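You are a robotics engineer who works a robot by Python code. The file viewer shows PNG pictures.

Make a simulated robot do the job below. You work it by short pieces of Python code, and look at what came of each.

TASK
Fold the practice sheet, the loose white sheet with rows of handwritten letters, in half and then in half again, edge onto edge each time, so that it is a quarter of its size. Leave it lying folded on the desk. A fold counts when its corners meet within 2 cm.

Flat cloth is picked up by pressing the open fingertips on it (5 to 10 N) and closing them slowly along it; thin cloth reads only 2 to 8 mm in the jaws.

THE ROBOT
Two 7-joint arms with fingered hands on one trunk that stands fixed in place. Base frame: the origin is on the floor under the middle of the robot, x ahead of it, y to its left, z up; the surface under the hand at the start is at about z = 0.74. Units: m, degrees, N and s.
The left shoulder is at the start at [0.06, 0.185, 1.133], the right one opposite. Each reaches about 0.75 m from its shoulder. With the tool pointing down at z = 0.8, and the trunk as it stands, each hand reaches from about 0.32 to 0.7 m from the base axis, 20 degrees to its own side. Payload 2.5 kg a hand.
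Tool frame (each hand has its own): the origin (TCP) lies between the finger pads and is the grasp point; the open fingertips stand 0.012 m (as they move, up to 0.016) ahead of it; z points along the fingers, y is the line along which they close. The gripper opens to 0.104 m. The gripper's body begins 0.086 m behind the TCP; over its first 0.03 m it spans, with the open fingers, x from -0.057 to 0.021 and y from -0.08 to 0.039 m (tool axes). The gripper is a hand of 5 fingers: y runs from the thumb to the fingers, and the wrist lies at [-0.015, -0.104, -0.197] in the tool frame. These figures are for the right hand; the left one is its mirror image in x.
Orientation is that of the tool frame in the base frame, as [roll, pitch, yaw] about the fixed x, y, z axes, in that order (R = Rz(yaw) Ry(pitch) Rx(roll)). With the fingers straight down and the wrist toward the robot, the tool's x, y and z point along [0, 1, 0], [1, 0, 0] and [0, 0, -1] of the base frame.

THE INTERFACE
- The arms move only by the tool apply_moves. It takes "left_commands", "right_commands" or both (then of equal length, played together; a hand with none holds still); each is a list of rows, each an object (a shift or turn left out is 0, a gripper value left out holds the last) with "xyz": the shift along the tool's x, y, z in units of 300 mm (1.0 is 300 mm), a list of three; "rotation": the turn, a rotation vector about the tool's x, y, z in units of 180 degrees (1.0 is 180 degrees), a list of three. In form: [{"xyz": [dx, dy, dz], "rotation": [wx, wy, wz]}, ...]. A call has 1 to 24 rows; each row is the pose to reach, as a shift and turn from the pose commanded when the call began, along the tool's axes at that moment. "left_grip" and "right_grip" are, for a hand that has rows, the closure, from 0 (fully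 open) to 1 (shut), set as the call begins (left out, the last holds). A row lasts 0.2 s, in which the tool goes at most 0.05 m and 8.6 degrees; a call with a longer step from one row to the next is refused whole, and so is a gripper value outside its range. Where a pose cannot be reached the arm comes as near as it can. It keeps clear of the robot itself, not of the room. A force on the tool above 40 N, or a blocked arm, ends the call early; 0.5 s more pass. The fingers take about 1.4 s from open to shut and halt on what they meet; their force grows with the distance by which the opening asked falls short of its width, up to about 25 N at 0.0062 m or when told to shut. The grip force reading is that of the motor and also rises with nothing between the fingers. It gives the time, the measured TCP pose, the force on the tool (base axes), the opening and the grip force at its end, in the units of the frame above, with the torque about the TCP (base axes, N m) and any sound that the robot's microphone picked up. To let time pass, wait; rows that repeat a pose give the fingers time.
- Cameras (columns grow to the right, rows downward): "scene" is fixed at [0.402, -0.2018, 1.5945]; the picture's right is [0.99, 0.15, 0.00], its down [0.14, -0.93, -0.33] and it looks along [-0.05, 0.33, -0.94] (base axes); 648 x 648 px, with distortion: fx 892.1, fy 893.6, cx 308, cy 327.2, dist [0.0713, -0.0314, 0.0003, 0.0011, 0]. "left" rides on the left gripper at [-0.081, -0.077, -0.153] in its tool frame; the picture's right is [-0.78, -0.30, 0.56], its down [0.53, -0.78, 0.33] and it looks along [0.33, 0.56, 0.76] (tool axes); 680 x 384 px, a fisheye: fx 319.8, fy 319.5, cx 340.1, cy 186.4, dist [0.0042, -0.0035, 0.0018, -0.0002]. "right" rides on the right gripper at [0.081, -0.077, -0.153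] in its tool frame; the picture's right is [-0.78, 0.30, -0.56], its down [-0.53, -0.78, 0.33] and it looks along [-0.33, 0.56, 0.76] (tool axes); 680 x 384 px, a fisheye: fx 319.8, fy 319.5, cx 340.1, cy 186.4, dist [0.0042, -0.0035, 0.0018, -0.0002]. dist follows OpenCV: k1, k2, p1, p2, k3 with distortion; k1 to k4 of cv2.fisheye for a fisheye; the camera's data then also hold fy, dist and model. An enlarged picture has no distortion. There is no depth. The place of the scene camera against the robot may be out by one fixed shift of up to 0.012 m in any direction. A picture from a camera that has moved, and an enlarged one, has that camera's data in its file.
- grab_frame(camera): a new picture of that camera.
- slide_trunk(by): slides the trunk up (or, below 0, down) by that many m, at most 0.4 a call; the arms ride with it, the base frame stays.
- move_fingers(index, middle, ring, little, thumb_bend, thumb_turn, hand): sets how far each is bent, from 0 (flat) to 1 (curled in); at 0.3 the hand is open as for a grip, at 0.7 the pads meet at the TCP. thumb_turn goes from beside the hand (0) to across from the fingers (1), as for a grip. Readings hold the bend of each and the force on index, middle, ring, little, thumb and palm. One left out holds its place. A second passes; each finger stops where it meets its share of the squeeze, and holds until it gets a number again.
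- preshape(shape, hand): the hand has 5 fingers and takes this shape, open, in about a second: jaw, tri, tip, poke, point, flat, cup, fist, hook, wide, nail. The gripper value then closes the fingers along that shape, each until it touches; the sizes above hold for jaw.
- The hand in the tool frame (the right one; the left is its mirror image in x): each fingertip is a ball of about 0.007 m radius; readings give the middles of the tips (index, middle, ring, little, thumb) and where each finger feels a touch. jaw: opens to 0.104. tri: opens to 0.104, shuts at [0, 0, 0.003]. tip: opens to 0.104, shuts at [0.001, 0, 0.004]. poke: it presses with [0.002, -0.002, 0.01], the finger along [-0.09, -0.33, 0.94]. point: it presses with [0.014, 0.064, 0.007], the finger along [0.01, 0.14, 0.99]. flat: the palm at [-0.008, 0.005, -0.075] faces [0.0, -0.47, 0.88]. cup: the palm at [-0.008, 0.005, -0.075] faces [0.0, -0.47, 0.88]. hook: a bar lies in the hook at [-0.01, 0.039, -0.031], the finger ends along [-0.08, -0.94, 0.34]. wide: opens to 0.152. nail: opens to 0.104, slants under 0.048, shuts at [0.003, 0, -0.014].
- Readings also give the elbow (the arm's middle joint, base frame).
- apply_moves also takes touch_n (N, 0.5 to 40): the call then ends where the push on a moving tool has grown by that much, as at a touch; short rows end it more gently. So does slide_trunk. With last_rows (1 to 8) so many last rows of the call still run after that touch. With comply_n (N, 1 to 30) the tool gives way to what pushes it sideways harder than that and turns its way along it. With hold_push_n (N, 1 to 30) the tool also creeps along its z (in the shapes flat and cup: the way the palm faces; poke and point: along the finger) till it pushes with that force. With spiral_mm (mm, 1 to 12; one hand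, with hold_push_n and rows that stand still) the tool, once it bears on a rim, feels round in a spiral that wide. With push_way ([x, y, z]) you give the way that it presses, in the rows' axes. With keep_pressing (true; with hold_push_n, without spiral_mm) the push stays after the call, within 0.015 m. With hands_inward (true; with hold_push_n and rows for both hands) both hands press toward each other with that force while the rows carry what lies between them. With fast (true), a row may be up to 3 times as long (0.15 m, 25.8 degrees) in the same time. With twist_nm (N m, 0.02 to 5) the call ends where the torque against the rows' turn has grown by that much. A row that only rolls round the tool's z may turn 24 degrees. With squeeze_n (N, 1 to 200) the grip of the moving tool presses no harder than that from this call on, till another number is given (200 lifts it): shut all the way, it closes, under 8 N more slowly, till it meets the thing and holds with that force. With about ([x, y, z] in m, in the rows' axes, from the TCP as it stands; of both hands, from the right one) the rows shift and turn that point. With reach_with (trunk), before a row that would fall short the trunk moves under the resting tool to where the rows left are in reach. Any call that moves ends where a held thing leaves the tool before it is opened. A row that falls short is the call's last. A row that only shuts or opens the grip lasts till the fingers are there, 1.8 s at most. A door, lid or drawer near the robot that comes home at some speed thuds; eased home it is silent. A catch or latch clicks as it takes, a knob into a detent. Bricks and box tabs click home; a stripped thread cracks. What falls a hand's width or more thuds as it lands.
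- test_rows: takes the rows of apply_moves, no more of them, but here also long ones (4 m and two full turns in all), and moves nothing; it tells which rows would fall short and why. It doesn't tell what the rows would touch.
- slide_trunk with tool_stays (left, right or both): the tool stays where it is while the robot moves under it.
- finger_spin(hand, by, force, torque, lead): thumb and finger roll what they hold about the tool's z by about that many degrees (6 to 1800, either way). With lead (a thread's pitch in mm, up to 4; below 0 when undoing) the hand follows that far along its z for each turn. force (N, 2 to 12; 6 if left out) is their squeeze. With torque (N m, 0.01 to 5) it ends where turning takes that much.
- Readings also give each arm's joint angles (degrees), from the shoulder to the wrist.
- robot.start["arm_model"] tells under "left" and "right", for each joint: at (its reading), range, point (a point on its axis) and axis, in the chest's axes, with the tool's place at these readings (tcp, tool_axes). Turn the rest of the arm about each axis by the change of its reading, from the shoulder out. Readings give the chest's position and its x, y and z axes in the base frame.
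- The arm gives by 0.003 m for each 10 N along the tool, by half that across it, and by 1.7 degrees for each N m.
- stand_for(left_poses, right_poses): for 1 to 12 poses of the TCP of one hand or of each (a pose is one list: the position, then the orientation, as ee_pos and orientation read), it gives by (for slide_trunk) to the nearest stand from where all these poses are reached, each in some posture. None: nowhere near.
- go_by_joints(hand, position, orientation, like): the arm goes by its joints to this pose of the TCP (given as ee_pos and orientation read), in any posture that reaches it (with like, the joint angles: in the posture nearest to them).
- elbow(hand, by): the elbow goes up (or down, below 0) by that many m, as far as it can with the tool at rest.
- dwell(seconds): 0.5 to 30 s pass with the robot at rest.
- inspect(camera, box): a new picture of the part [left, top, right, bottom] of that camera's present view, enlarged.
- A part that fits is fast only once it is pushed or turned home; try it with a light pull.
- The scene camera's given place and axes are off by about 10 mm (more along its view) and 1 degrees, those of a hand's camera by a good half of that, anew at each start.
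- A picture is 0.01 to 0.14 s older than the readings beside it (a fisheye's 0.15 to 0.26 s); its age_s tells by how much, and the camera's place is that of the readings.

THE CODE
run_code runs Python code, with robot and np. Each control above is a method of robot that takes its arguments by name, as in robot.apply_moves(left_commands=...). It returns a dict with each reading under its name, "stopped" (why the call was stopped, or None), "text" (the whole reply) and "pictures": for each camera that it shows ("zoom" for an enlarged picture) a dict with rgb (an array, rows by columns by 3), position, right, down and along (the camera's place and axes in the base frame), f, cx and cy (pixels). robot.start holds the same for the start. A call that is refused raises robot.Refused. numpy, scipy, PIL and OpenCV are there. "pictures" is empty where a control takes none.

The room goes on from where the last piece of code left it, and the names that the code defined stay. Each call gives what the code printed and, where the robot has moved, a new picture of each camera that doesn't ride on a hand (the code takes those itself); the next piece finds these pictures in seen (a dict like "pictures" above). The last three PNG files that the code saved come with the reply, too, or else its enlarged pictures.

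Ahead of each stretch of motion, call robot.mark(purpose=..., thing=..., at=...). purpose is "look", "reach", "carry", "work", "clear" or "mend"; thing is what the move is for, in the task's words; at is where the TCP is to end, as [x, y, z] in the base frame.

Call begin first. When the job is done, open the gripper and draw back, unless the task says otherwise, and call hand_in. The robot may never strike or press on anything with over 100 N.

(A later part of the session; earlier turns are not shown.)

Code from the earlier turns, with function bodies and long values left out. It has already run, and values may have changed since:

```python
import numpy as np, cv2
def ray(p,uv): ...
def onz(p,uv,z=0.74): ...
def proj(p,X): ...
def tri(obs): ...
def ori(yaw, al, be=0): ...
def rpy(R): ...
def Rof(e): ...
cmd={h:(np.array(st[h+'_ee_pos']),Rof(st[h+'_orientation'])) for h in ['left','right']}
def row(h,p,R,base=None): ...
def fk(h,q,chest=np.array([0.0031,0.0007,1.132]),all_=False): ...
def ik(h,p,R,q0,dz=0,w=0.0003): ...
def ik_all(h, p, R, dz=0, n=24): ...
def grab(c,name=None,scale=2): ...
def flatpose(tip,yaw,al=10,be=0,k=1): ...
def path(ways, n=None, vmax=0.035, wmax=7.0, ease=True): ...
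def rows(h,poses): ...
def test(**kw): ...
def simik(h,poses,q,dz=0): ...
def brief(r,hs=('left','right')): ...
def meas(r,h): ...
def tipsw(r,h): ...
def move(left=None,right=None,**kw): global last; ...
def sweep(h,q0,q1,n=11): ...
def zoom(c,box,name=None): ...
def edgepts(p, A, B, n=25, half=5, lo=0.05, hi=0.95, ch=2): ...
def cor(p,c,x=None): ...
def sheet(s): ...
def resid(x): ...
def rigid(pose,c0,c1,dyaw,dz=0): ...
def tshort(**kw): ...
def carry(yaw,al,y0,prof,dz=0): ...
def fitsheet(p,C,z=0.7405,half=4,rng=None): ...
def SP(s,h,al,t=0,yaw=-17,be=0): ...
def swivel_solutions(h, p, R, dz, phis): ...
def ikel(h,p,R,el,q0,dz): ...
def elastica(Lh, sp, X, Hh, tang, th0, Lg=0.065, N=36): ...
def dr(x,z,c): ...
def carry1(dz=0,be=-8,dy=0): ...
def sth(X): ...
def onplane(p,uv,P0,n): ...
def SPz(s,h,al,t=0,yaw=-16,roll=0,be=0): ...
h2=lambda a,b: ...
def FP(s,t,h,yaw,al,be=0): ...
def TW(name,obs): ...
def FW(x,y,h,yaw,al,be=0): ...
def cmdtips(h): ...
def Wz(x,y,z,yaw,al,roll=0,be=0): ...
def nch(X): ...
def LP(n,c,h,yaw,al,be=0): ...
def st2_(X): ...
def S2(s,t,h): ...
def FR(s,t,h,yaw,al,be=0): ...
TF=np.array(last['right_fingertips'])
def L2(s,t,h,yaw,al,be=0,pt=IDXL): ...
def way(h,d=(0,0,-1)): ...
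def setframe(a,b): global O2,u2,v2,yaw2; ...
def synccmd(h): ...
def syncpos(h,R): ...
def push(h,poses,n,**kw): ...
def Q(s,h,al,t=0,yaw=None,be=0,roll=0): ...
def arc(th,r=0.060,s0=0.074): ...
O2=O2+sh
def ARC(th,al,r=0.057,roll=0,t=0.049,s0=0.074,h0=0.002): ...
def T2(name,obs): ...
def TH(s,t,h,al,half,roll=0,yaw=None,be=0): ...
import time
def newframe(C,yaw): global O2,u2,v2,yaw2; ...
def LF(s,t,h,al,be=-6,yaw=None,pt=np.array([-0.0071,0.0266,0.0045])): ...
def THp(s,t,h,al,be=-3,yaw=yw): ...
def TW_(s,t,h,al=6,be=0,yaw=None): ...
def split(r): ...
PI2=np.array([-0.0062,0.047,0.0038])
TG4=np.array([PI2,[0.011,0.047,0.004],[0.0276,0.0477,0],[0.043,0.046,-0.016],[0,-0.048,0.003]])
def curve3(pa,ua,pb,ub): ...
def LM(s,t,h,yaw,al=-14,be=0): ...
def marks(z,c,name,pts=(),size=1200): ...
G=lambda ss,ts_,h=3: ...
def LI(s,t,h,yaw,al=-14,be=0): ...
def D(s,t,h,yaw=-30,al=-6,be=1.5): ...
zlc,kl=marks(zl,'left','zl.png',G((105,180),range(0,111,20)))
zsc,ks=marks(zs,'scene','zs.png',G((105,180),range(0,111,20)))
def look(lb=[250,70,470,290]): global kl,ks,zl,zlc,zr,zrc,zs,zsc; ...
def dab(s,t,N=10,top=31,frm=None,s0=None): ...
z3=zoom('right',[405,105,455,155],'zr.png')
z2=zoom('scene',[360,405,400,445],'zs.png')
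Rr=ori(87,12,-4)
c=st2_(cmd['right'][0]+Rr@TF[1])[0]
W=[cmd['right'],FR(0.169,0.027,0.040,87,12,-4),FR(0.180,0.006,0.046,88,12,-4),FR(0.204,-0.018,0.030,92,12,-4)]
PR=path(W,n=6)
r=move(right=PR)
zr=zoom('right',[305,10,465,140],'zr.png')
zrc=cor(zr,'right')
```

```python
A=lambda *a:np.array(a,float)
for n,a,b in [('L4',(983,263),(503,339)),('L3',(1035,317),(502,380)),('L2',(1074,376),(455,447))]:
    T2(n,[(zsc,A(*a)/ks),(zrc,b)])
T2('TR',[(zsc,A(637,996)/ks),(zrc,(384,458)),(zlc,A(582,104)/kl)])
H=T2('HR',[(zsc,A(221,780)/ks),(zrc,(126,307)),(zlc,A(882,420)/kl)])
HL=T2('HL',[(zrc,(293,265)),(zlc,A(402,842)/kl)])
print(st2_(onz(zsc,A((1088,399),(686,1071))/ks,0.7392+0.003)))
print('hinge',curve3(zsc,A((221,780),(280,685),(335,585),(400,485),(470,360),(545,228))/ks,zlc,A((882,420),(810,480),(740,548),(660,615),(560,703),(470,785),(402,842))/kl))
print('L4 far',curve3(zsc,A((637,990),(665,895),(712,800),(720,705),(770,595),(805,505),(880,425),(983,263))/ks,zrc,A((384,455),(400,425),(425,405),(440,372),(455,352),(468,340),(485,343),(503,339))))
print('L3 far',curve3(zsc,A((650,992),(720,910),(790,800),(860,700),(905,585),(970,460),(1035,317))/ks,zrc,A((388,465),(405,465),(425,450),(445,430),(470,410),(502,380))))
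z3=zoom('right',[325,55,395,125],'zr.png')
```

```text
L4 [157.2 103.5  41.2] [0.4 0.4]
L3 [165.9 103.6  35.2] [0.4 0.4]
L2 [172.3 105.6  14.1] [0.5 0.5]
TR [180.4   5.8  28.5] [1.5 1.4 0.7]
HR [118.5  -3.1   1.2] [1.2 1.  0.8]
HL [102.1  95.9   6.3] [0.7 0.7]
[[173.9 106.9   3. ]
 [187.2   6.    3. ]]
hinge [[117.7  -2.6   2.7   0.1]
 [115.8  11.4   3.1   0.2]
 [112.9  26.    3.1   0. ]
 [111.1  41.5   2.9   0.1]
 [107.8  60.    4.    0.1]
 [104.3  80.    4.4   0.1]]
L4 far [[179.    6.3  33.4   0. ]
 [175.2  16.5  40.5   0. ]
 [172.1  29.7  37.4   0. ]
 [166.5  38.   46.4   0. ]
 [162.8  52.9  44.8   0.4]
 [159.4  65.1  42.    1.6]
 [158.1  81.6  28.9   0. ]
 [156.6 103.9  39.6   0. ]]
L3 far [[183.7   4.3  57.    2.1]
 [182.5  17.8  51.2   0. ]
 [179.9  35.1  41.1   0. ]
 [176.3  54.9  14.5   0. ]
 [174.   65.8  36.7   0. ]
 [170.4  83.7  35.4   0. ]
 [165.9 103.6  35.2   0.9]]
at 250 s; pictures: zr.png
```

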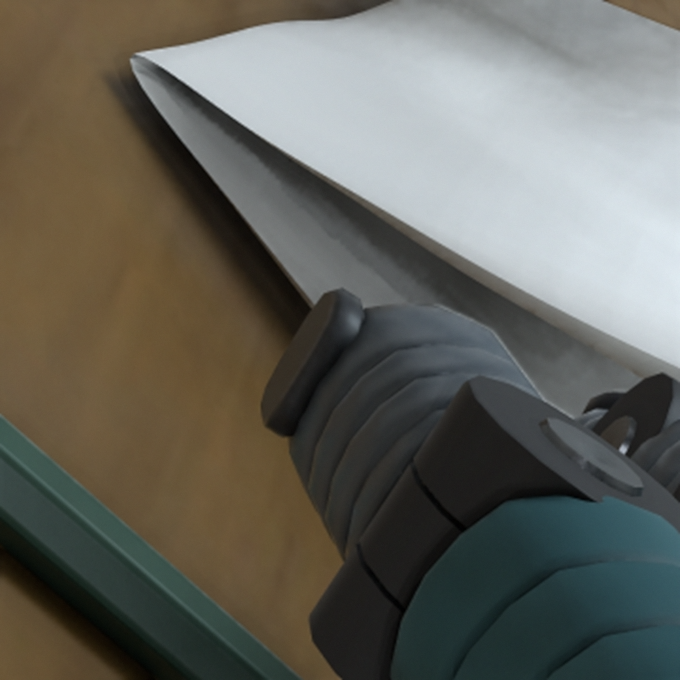

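```python
Cn=onz(zsc,A(686,1071)/ks,0.7392+0.003)[0];L1n=onz(zsc,A(1088,399)/ks,0.7392+0.003)[0]
newframe(Cn,yaw2+7.5);print(O2,yaw2,st2_(np.array([H,HL,L1n])))
def FI(s,t,h,yaw,al,be): return flatpose(S2(s/1e3,t/1e3,h/1e3),yaw,al,be,k=0)
for yw_,al,be in [(67,12,-7),(72,12,-7),(72,8,-8),(76,8,-8),(72,5,-9)]:
    P=FI(114,6,6,yw_,al,be);print(yw_,al,be,tshort(right=[P]),st2_(P[0]+TF@P[1].T).tolist())
for t in (25,60,100):
    P=LI(112.5,t,7,yaw2,-6,8);print(t,tshort(left=[P]),st2_(P[0]+TG4@P[1].T)[[0,1,2,4]].tolist())
```

```text
[ 0.2204 -0.0166  0.7392] -22.643775489883264 [[110.7   0.    1.2]
 [107.4 100.2   6.3]
 [180.  101.8   3. ]]
67 12 -7 every row is in reach [[114.0, 6.0, 6.0], [136.7, 16.3, 6.8], [158.0, 6.5, 10.5], [179.1, -18.3, 21.9], [84.0, -37.4, 15.7]]
72 12 -7 every row is in reach [[114.0, 6.0, 6.0], [135.8, 18.2, 6.8], [157.8, 10.4, 10.5], [181.0, -12.6, 21.9], [87.9, -39.9, 15.7]]
72 8 -8 every row is in reach [[114.0, 6.0, 6.0], [135.8, 18.1, 6.5], [157.7, 10.3, 11.3], [180.4, -12.0, 24.6], [87.3, -38.9, 18.1]]
76 8 -8 every row is in reach [[114.0, 6.0, 6.0], [135.0, 19.6, 6.5], [157.3, 13.3, 11.3], [181.5, -7.3, 24.6], [90.5, -40.6, 18.1]]
72 5 -9 every row is in reach [[114.0, 6.0, 6.0], [135.9, 17.9, 6.3], [157.6, 10.2, 12.0], [179.8, -11.5, 27.0], [86.6, -38.0, 19.8]]
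25 every row is in reach [[112.5, 25.0, 7.0], [112.5, 42.1, 9.2], [113.6, 58.0, 15.4], [18.1, 29.6, 18.5]]
60 every row is in reach [[112.5, 60.0, 7.0], [112.5, 77.1, 9.2], [113.6, 93.0, 15.4], [18.1, 64.6, 18.5]]
100 every row is in reach [[112.5, 100.0, 7.0], [112.5, 117.1, 9.2], [113.6, 133.0, 15.4], [18.1, 104.6, 18.5]]
at 250 s; pictures: scene
```

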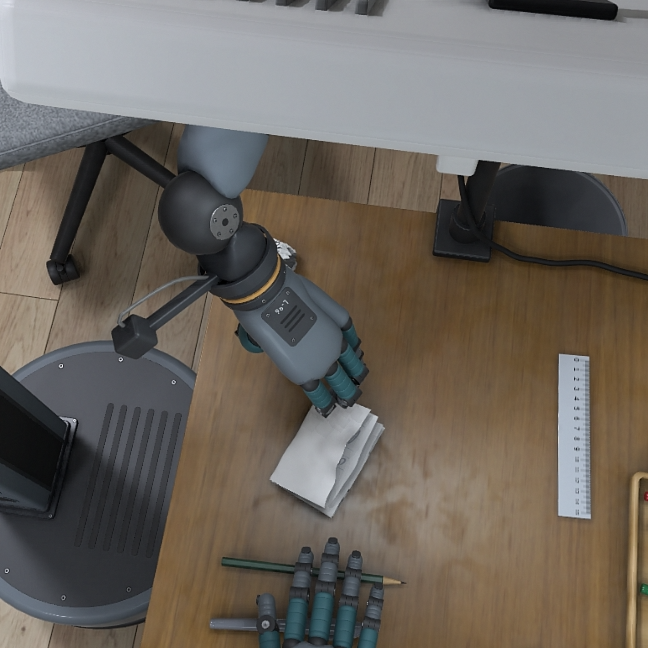

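```python
WR=[cmd['right'],FI(178,-28,50,88,11,-5),FI(135,-2,47,78,9,-7),FI(111.5,6.5,32,72,8,-8),FI(112.5,6.5,19,72,8,-8),FI(114,6.5,7,72,8,-8)]
PR=path(WR,n=13)
WL=[cmd['left'],LI(116,55,48,-26,-6,5),LI(112.5,30,34,yaw2,-6,8),LI(113,26.5,20,yaw2,-6,8)]
PL=path(WL,n=13)
ts=tshort(left=PL,right=PR);print(ts)
print(st2_(PL[-1][0]+PL[-1][1]@[-0.081,-0.077,-0.153]),st2_(PR[-1][0]+PR[-1][1]@[0.081,-0.077,-0.153]))
for p,R in PR: print(st2_(p+TF@R.T)[[0,1,2,3,4]].tolist())
```

```text
every row is in reach
[[  6.1 -71.1 176.8]] [[  46.7 -189.3   99.1]]
[[178.1, -39.2, 39.3], [194.8, -20.7, 39.0], [218.3, -21.0, 41.8], [248.1, -35.1, 52.3], [168.5, -90.8, 50.7]]
[[178.2, -32.9, 47.7], [195.4, -14.8, 47.5], [218.9, -15.8, 50.5], [248.2, -30.6, 61.3], [167.1, -84.1, 59.1]]
[[177.6, -25.8, 49.9], [195.3, -8.2, 49.7], [218.7, -9.9, 52.9], [247.4, -25.5, 64.1], [164.8, -76.6, 61.4]]
[[172.4, -19.1, 49.4], [190.7, -2.1, 49.3], [214.0, -4.5, 52.8], [242.1, -21.0, 64.2], [158.0, -69.5, 60.9]]
[[162.6, -13.4, 48.8], [181.5, 2.9, 48.8], [204.6, -0.3, 52.5], [232.0, -17.7, 64.3], [146.3, -63.2, 60.5]]
[[150.4, -8.4, 48.1], [169.8, 7.2, 48.3], [192.9, 3.1, 52.2], [219.5, -15.3, 64.3], [132.0, -57.5, 59.9]]
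[[138.9, -3.9, 47.4], [159.0, 10.9, 47.6], [181.8, 5.8, 51.7], [207.5, -13.6, 64.2], [118.3, -52.0, 59.2]]
[[129.4, 0.6, 45.7], [150.2, 14.3, 46.0], [172.6, 8.2, 50.4], [197.2, -12.4, 63.2], [106.4, -46.4, 57.7]]
[[118.3, 4.3, 40.7], [139.8, 17.1, 41.1], [161.9, 10.0, 45.8], [185.4, -11.6, 58.9], [93.2, -41.5, 52.8]]
[[111.8, 6.3, 34.2], [133.6, 18.5, 34.7], [155.5, 10.8, 39.4], [178.3, -11.5, 52.8], [85.3, -38.7, 46.3]]
[[112.0, 6.5, 25.5], [133.9, 18.6, 26.0], [155.7, 10.8, 30.8], [178.4, -11.6, 44.2], [85.2, -38.3, 37.7]]
[[112.9, 6.5, 15.4], [134.7, 18.6, 15.8], [156.5, 10.8, 20.6], [179.3, -11.5, 34.0], [86.1, -38.4, 27.5]]
[[114.0, 6.5, 7.0], [135.8, 18.6, 7.5], [157.7, 10.8, 12.3], [180.4, -11.5, 25.6], [87.3, -38.4, 19.1]]
at 250 s; pictures: scene
```

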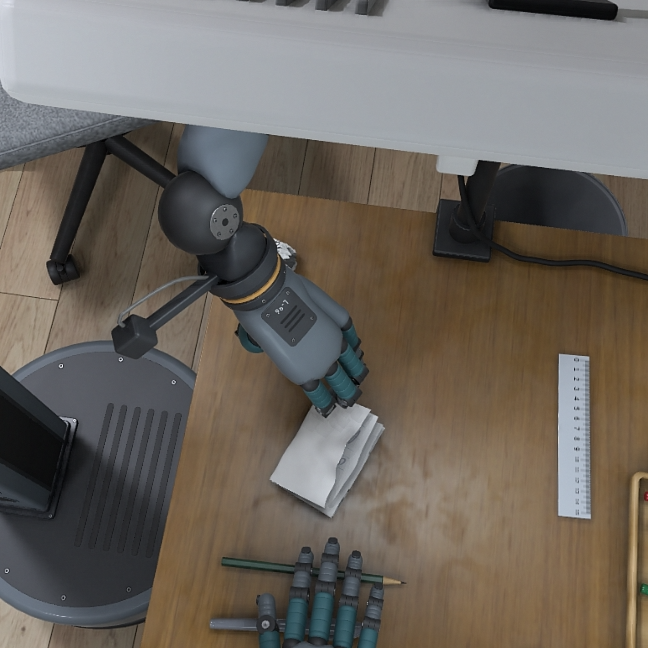

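```python
WR=[cmd['right'],FI(178,-28,56,88,11,-5),FI(135,-2,54,78,9,-7),FI(111.5,6.5,36,72,8,-8),FI(112.5,6.5,19,72,8,-8),FI(114,6.5,7,72,8,-8)]
PR=path(WR,n=13)
robot.mark(purpose='work',thing='second fold of the practice sheet',at=[float(x) for x in PR[-1][0]])
r=move(left=PL,right=PR)
r=push('right',[WR[-1]]*7,14,keep_pressing=True)
time.sleep(0.4)
print(st2_(tipsw(r,'right')),st2_(tipsw(r,'left'))[:2])
look()
```

```text
t 253.4 stopped None
left [0.2933, -0.0129, 0.7669] [-173.1, -8.0, 67.2] F [0.0, 0.3, -0.3] T [0.02, 0.01, 0.0] w 0.0802 g 0.0 ff [0.1, 0.0, 0.0, 0.1, 0.0, 0.0] q [65.1, 12.4, -121.2, 113.6, 20.4, -81.1, 98.0]
right [0.3162, -0.1466, 0.7125] [172.1, 8.0, 162.1] F [-0.6, 0.3, 1.7] T [0.12, -0.03, 0.07] w 0.039 g 0.1 ff [0.1, 0.1, 0.0, 0.0, 0.0, 0.0] q [-6.9, 45.2, -30.1, 98.4, -102.0, 37.5, 106.9]
["left joints allow a turn about the tool's z of: [60.0, -100.0]", "right joints allow a turn about the tool's z of: [70.0, -180.0]", 'chest position: [0.0036, -0.0026, 1.1964]']
t 255.2 stopped None
left [0.2933, -0.0125, 0.7667] [-173.1, -8.0, 67.2] F [0.3, -0.8, 0.0] T [-0.01, 0.03, -0.01] w 0.0802 g 0.1 ff [0.0, 0.0, 0.0, 0.0, 0.0, 0.1] q [65.1, 12.5, -121.2, 113.5, 20.4, -80.9, 98.0]
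right [0.318, -0.1447, 0.7026] [170.0, 8.3, 161.5] F [-1.4, -2.3, 10.5] T [1.04, -0.34, 0.05] w 0.0402 g 0.1 ff [0.1, 0.0, 0.0, 0.1, 0.0, 0.1] q [-7.0, 43.4, -29.8, 94.6, -96.6, 36.5, 99.5]
["right joints allow a turn about the tool's z of: [70.0, -170.0]", 'chest position: [0.0023, -0.0006, 1.1969]']
[[114.7  11.    8.9]
 [137.   22.8   8.2]
 [159.9  13.2   8.9]
 [181.7 -10.3  20.6]
 [ 88.5 -36.5  13. ]] [[111.8  27.1  16.3]
 [112.7  43.8  19.8]]
at 255 s; pictures: scene, zl.png, zr.png, zs.png
```

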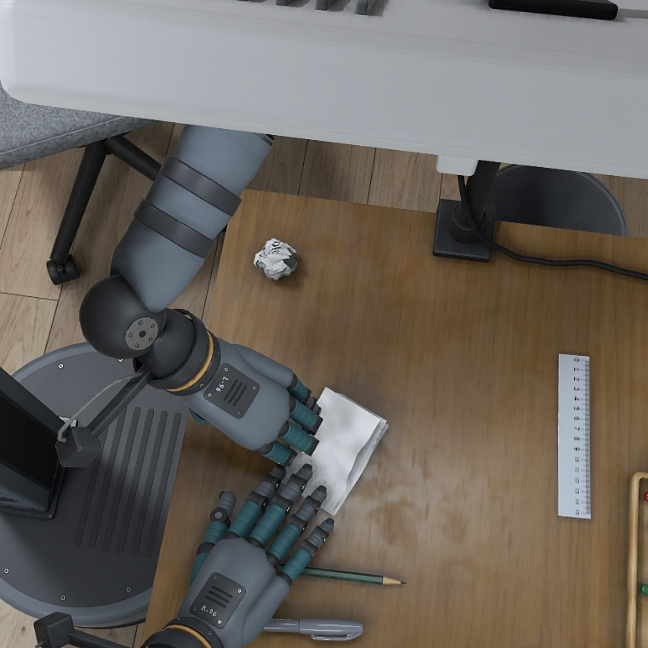

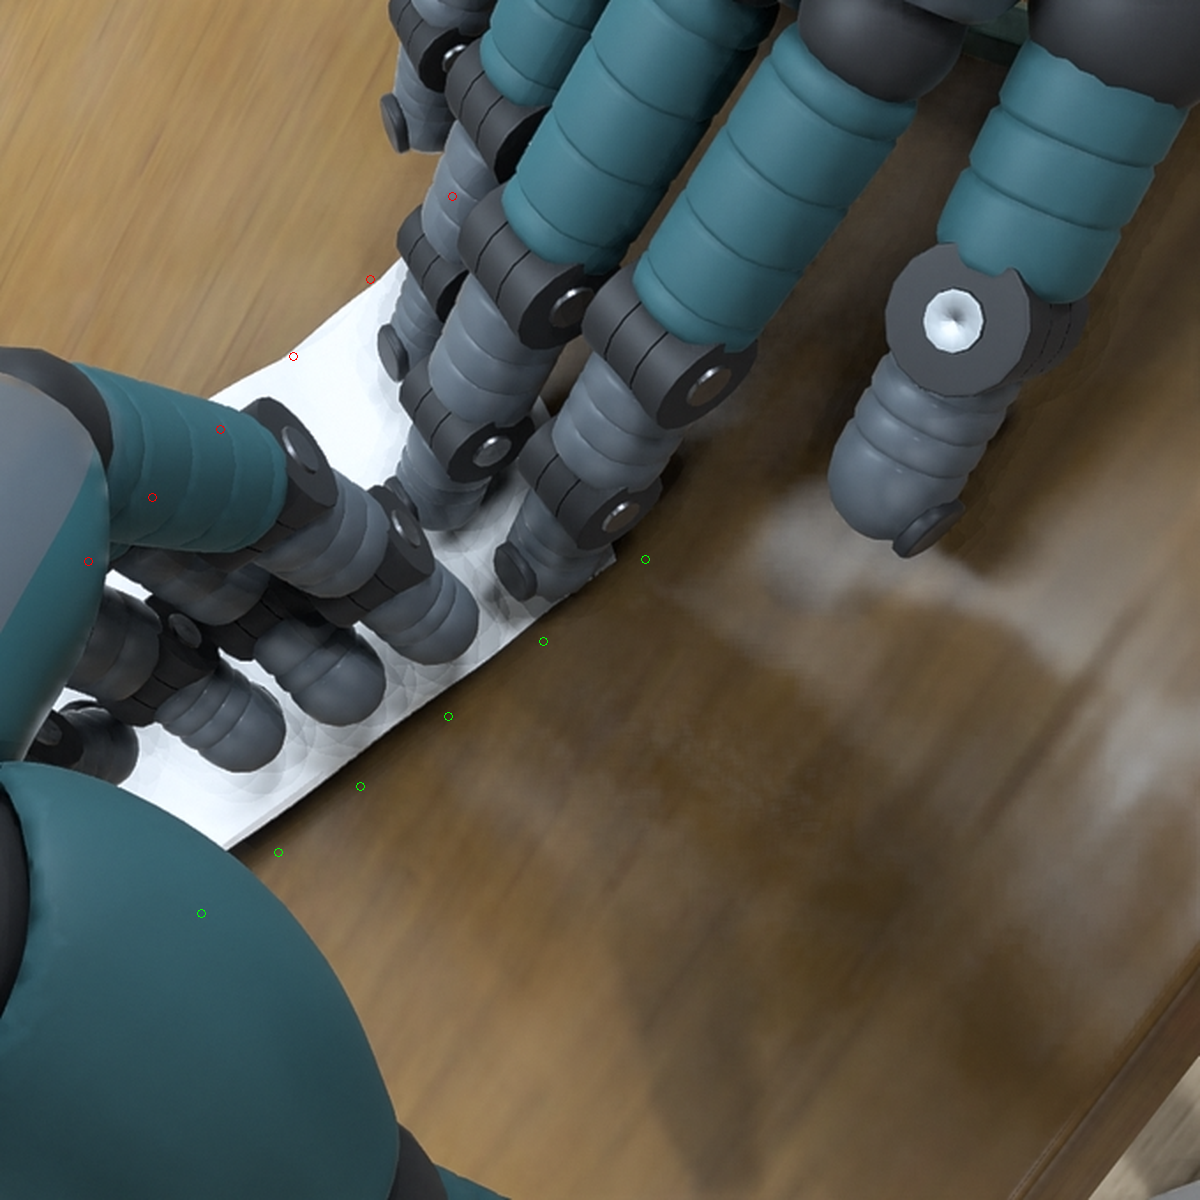

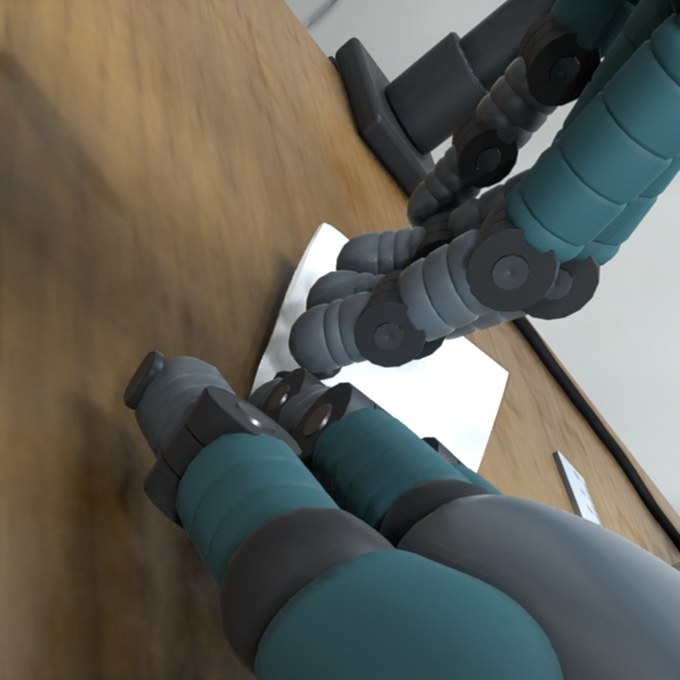

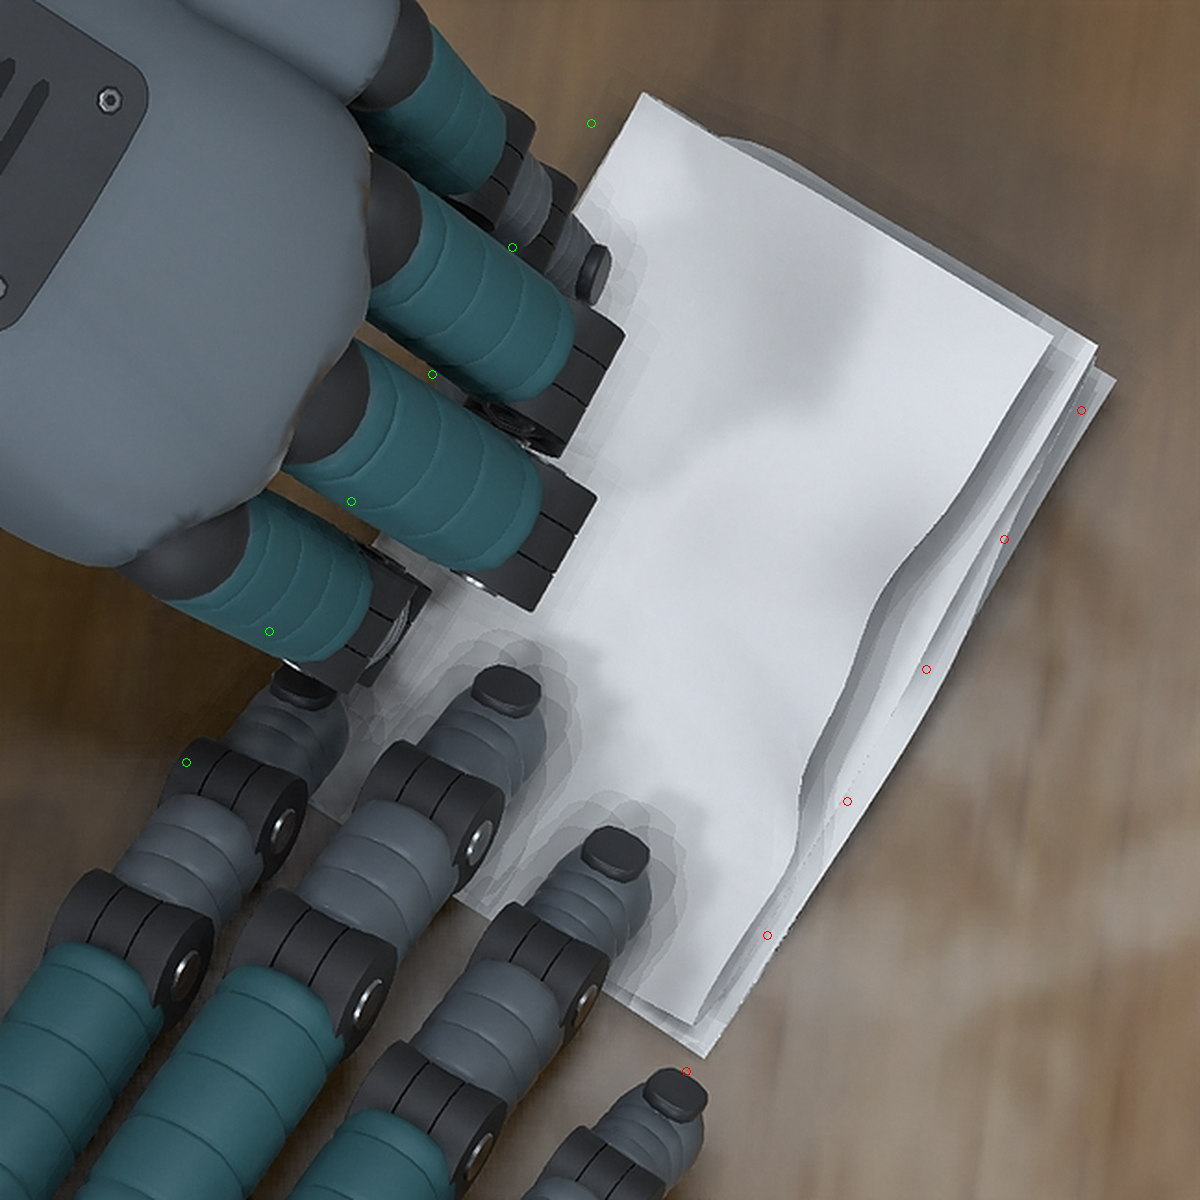

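```python
print(st2_(onz(zlc,A((615,557),(570,596),(500,650),(400,725),(300,798),(228,850))/kl,0.7392+0.003)))
print(st2_(onz(zsc,A((643,93),(578,207),(372,543),(1117,381),(706,1058),(695,1025))/ks,0.7392+0.003)))
T2('HL',[(zsc,A(643,93)/ks),(zrc,(324,223))]);T2('L4',[(zsc,A(1053,334)/ks),(zrc,(508,373))])
```

```text
[[108.5   3.9   3. ]
 [108.1  13.    3. ]
 [108.4  27.2   3. ]
 [109.2  48.7   3. ]
 [110.3  72.    3. ]
 [111.3  90.1   3. ]]
[[108.7 107.1   3. ]
 [109.5  89.2   3. ]
 [110.2  36.8   3. ]
 [182.  105.8   3. ]
 [181.3   2.7   3. ]
 [178.    5.5   3. ]]
HL [109.8 104.6  13.5] [0.6 0.6]
L4 [173.4 100.1  31.2] [0.6 0.6]
at 255 s; pictures: none, as the robot has not moved
```

```python
P0=LI(113.5,29,6,yaw2,-6,8);P1=LI(113.5,101,6,yaw2,-6,8)
robot.mark(purpose='work',thing='second fold of the practice sheet',at=[float(x) for x in P1[0]])
r=move(left=path([cmd['left'],P0],n=2,ease=False))
r=push('left',[P0]*2,9)
print(st2_(tipsw(r,'left'))[:2])
c=st2_(cmd['left'][0]+cmd['left'][1]@PI2)[0];print(c)
P1=LI(c[0],64,c[2],yaw2,-6,8)
r=push('left',path([cmd['left'],P1],n=7,ease=False),9)
time.sleep(0.3)
print(st2_(tipsw(r,'left'))[:2],st2_(tipsw(r,'right'))[:3])
look()
```

```text
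t 256.0 stopped None
left [0.2944, -0.0125, 0.7578] [-174.0, -7.8, 67.2] F [-0.8, 1.6, 7.7] T [-0.14, -0.31, 0.01] w 0.0796 g 0.0 ff [0.1, 0.0, 0.1, 0.1, 0.0, 0.0] q [62.7, 13.1, -120.9, 111.6, 17.6, -79.9, 97.1]
right [0.3175, -0.1451, 0.7008] [169.7, 8.4, 161.6] F [-2.0, -3.5, 12.9] T [1.35, -0.4, 0.17] w 0.0403 g 0.1 ff [0.0, 0.0, 0.0, 0.1, 0.1, 0.0] q [-6.9, 43.2, -29.7, 94.0, -95.7, 36.6, 98.4]
["left joints allow a turn about the tool's z of: [60.0, -100.0]", 'chest position: [-0.0002, -0.0004, 1.1966]']
t 256.9 stopped None
left [0.2948, -0.0127, 0.7581] [-174.0, -7.9, 67.2] F [0.0, 1.5, 8.1] T [-0.14, -0.34, 0.04] w 0.0799 g 0.0 ff [0.0, 0.0, 0.0, 0.0, 0.0, 0.1] q [62.7, 13.2, -120.9, 111.7, 17.5, -80.0, 97.2]
right [0.3175, -0.1455, 0.7] [169.2, 8.7, 161.4] F [-3.5, -4.6, 12.8] T [1.47, -0.47, 0.13] w 0.0407 g 0.0 ff [0.0, 0.0, 0.0, 0.0, 0.0, 0.1] q [-6.9, 42.9, -29.5, 93.4, -94.4, 36.5, 96.9]
["left joints allow a turn about the tool's z of: [60.0, -100.0]", 'chest position: [-0.0005, -0.0009, 1.1965]']
[[112.2  26.8   9.7]
 [113.9  43.9  12.2]]
[112.9  28.2   5.7]
t 258.8 stopped None
left [0.3071, 0.0146, 0.7578] [-174.2, -7.2, 66.5] F [-2.0, -5.5, 7.9] T [-0.27, -0.35, -0.3] w 0.0812 g 0.0 ff [0.0, 0.1, 0.0, 0.0, 0.1, 0.0] q [64.6, 20.1, -122.0, 114.2, 15.4, -74.9, 95.2]
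right [0.3175, -0.1419, 0.6988] [169.3, 8.6, 161.0] F [0.7, 2.2, 13.3] T [1.16, -0.33, -0.07] w 0.0413 g 0.1 ff [0.0, 0.1, 0.1, 0.0, 0.0, 0.0] q [-6.8, 42.5, -29.8, 93.4, -95.6, 36.1, 97.9]
["left joints allow a turn about the tool's z of: [60.0, -110.0]", 'chest position: [-0.0002, -0.0007, 1.1965]']
[[116.   57.6   9.3]
 [115.1  73.2  12.1]] [[113.2  14.6   7.6]
 [135.9  26.8   8.7]
 [157.6  16.1   7.8]]
at 259 s; pictures: scene, zl.png, zr.png, zs.png
```

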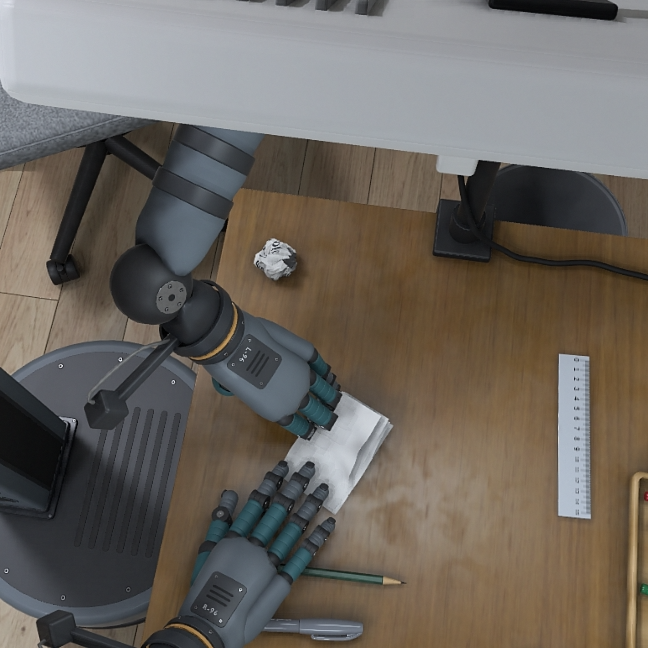

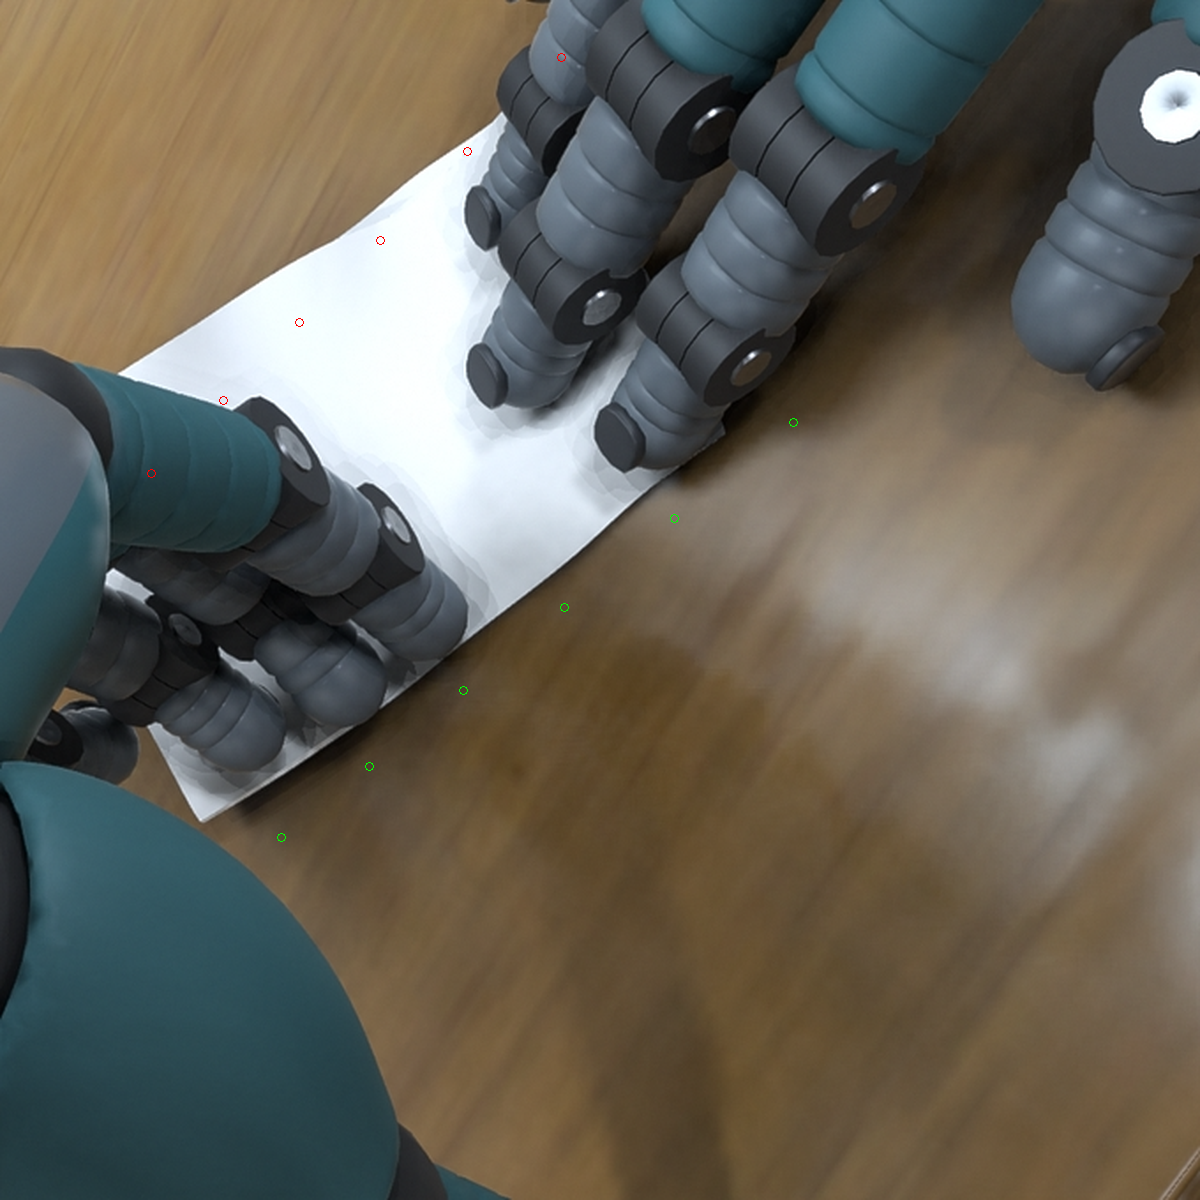

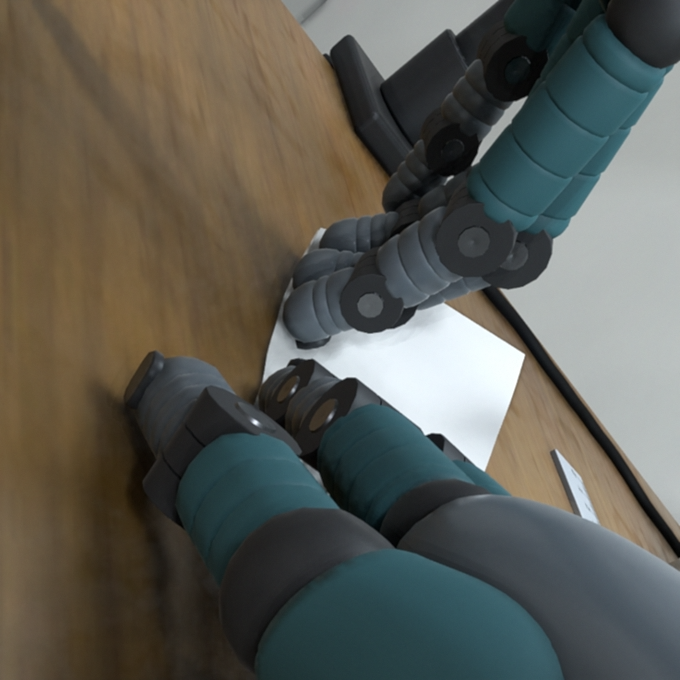

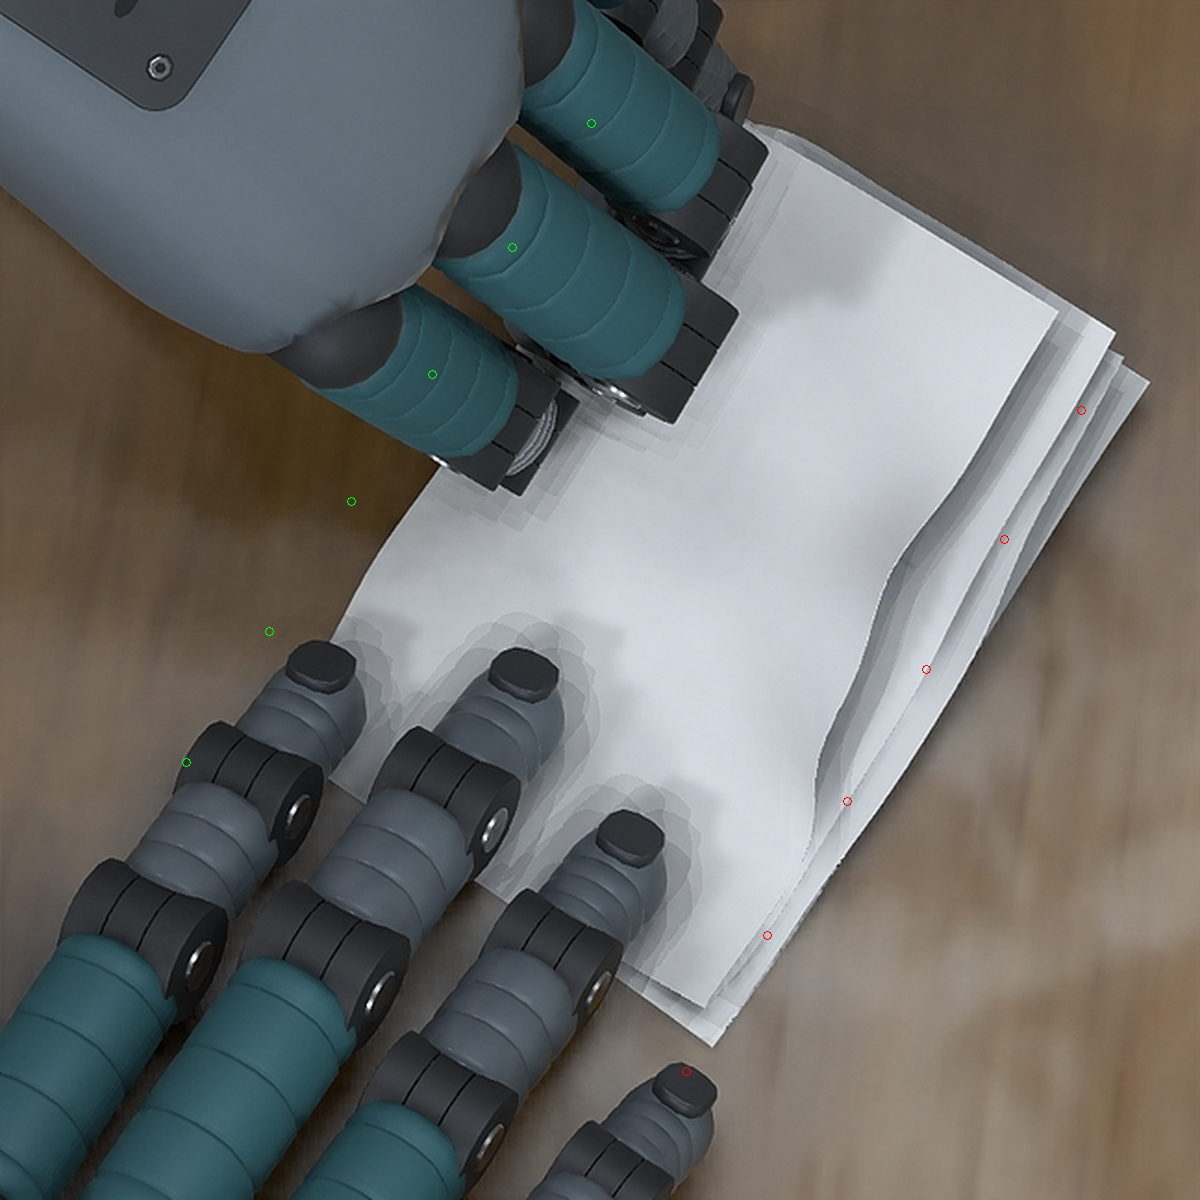

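```python
print(st2_(onz(zlc,A((725,435),(680,467),(560,568),(460,645),(330,745),(203,822))/kl,0.7392+0.003)))
c=st2_(cmd['left'][0]+cmd['left'][1]@PI2)[0];print(c)
P1=LI(c[0]+2.5,108,c[2],yaw2,-6,8)
r=push('left',path([cmd['left'],P1],n=9,ease=False)+[P1],9)
time.sleep(0.3)
print(st2_(tipsw(r,'left'))[:2],st2_(tipsw(r,'right'))[:3])
look()
```

```text
[[110.    8.4   3. ]
 [110.7  15.8   3. ]
 [110.5  37.9   3. ]
 [111.2  57.4   3. ]
 [112.3  85.2   3. ]
 [116.6 114.    3. ]]
[112.8  63.9   4.1]
t 261.3 stopped None
left [0.3265, 0.0561, 0.7572] [-174.1, -7.2, 66.2] F [-4.1, -4.9, 8.3] T [-0.28, -0.31, -0.34] w 0.0811 g 0.0 ff [0.4, 0.0, 0.0, 0.0, 0.0, 0.1] q [67.1, 28.7, -123.2, 115.6, 13.8, -68.2, 92.2]
right [0.3184, -0.1417, 0.6986] [169.2, 8.6, 161.1] F [0.1, 1.7, 15.0] T [1.23, -0.45, -0.11] w 0.0413 g 0.1 ff [0.0, 0.0, 0.0, 0.0, 0.0, 0.0] q [-6.7, 42.2, -29.8, 92.9, -95.1, 36.1, 97.2]
["left joints allow a turn about the tool's z of: [50.0, -110.0]", 'chest position: [-0.0005, -0.0002, 1.1965]']
[[115.6 103.4   9.2]
 [116.6 119.1  10.8]] [[114.1  13.8   7.8]
 [136.   27.2   9.2]
 [158.8  17.4   8.1]]
at 261 s; pictures: scene, zl.png, zr.png, zs.png
```

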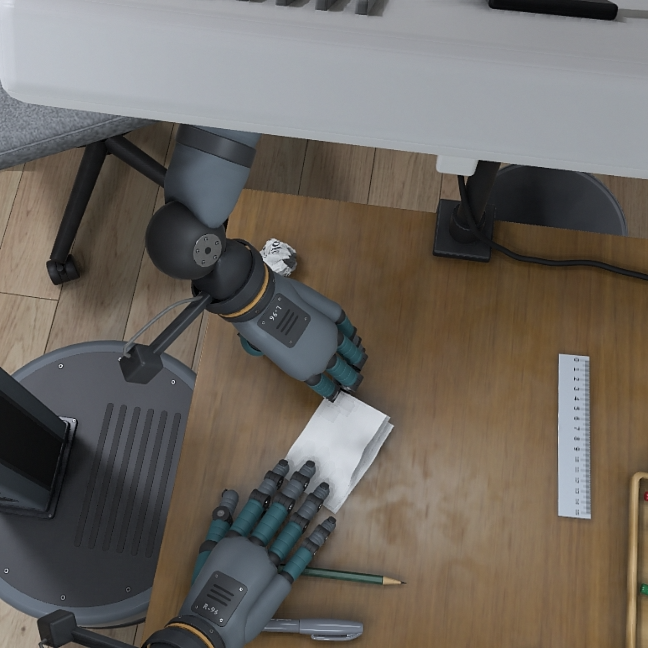

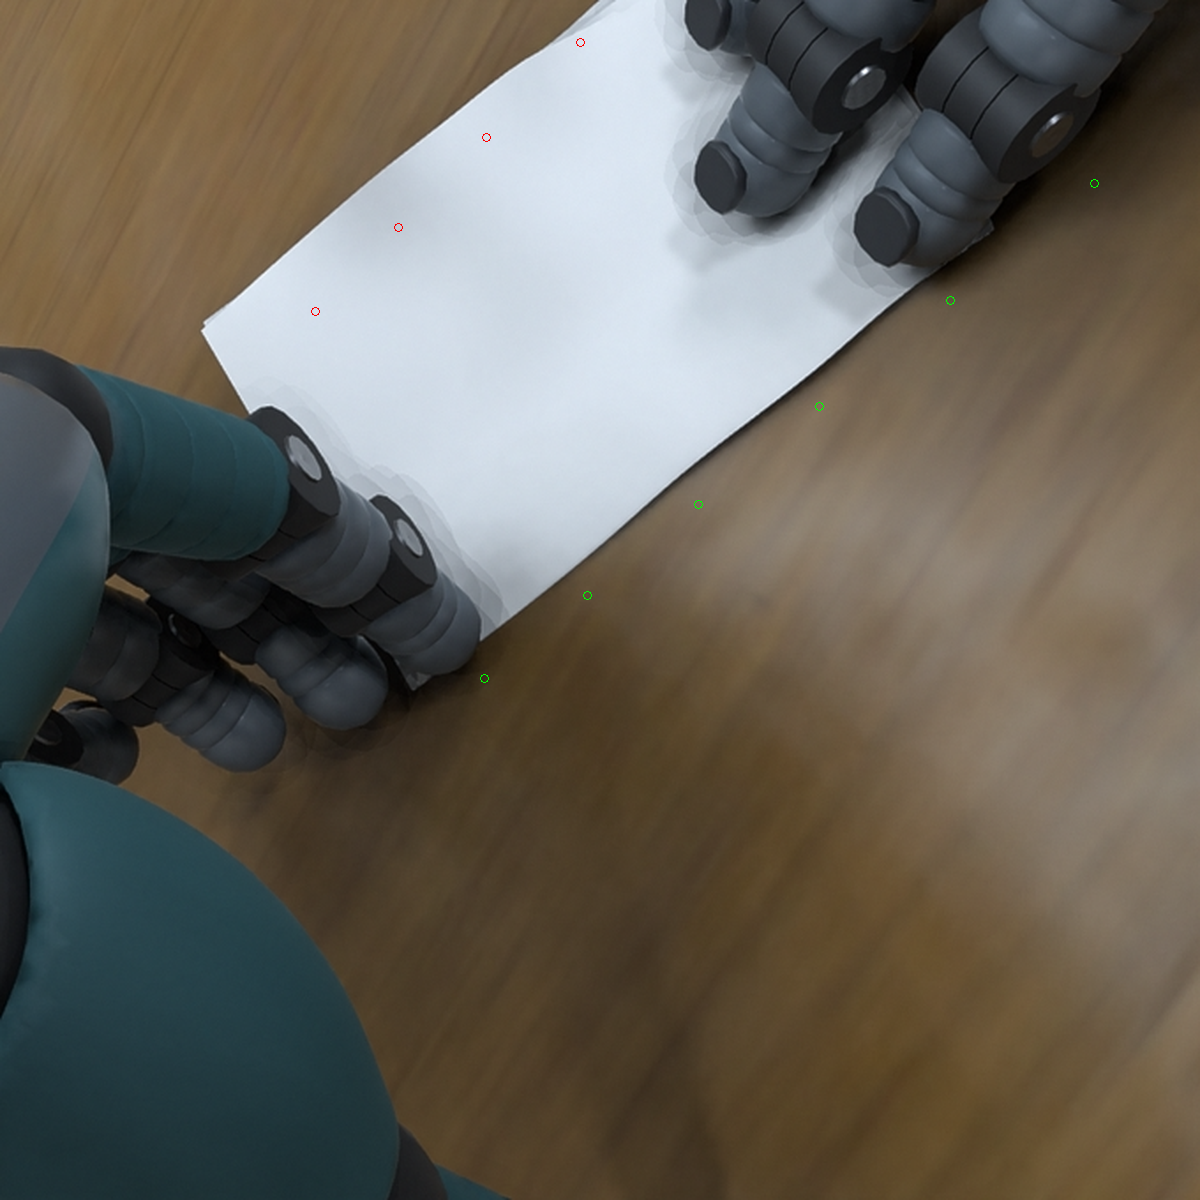

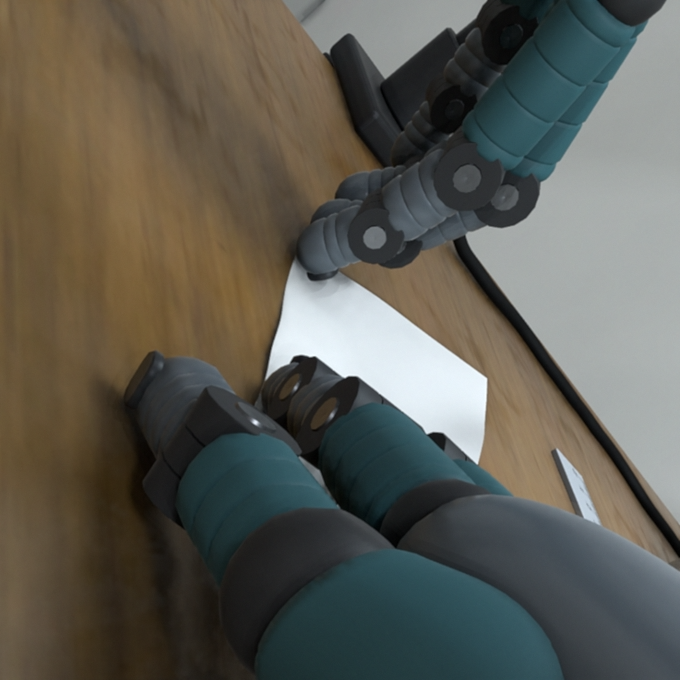

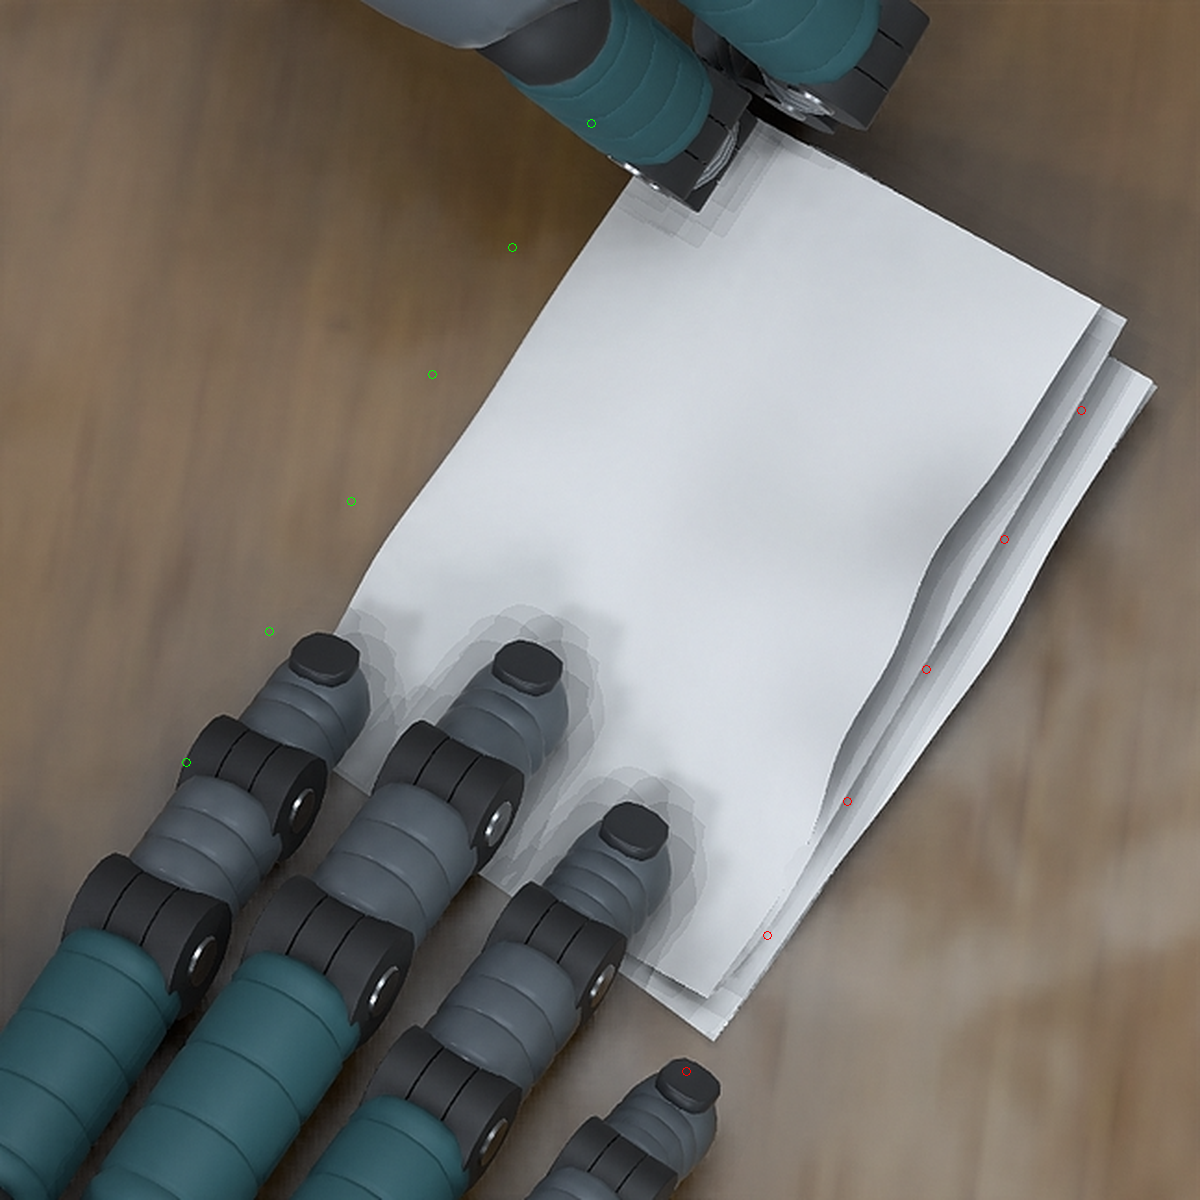

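```python
W=[cmd['left'],LI(115.5,104.5,13,yaw2,-6,8),LI(113,108,36,yaw2,-6,8)]
PL=[W[1]]+path(W[1:],n=3)
robot.mark(purpose='clear',thing='second fold of the practice sheet',at=[float(x) for x in W[-1][0]])
r=move(left=PL)
time.sleep(0.6)
look([270,50,490,270])
```

```text
t 262.6 stopped None
left [0.3261, 0.0626, 0.785] [-173.3, -7.8, 67.1] F [-0.1, 0.9, 0.1] T [0.03, -0.02, -0.02] w 0.0818 g 0.0 ff [0.0, 0.0, 0.0, 0.1, 0.0, 0.0] q [70.6, 31.1, -121.3, 121.4, 18.2, -72.1, 90.3]
right [0.3186, -0.1419, 0.6986] [169.2, 8.5, 161.3] F [-1.0, 0.2, 13.8] T [1.25, -0.43, 0.03] w 0.0415 g 0.0 ff [0.0, 0.1, 0.0, 0.1, 0.1, 0.0] q [-6.9, 42.4, -29.7, 93.0, -94.7, 36.2, 96.7]
["left joints allow a turn about the tool's z of: [50.0, -100.0]", 'chest position: [0.0011, -0.0002, 1.1962]']
at 263 s; pictures: scene, zl.png, zr.png, zs.png
```

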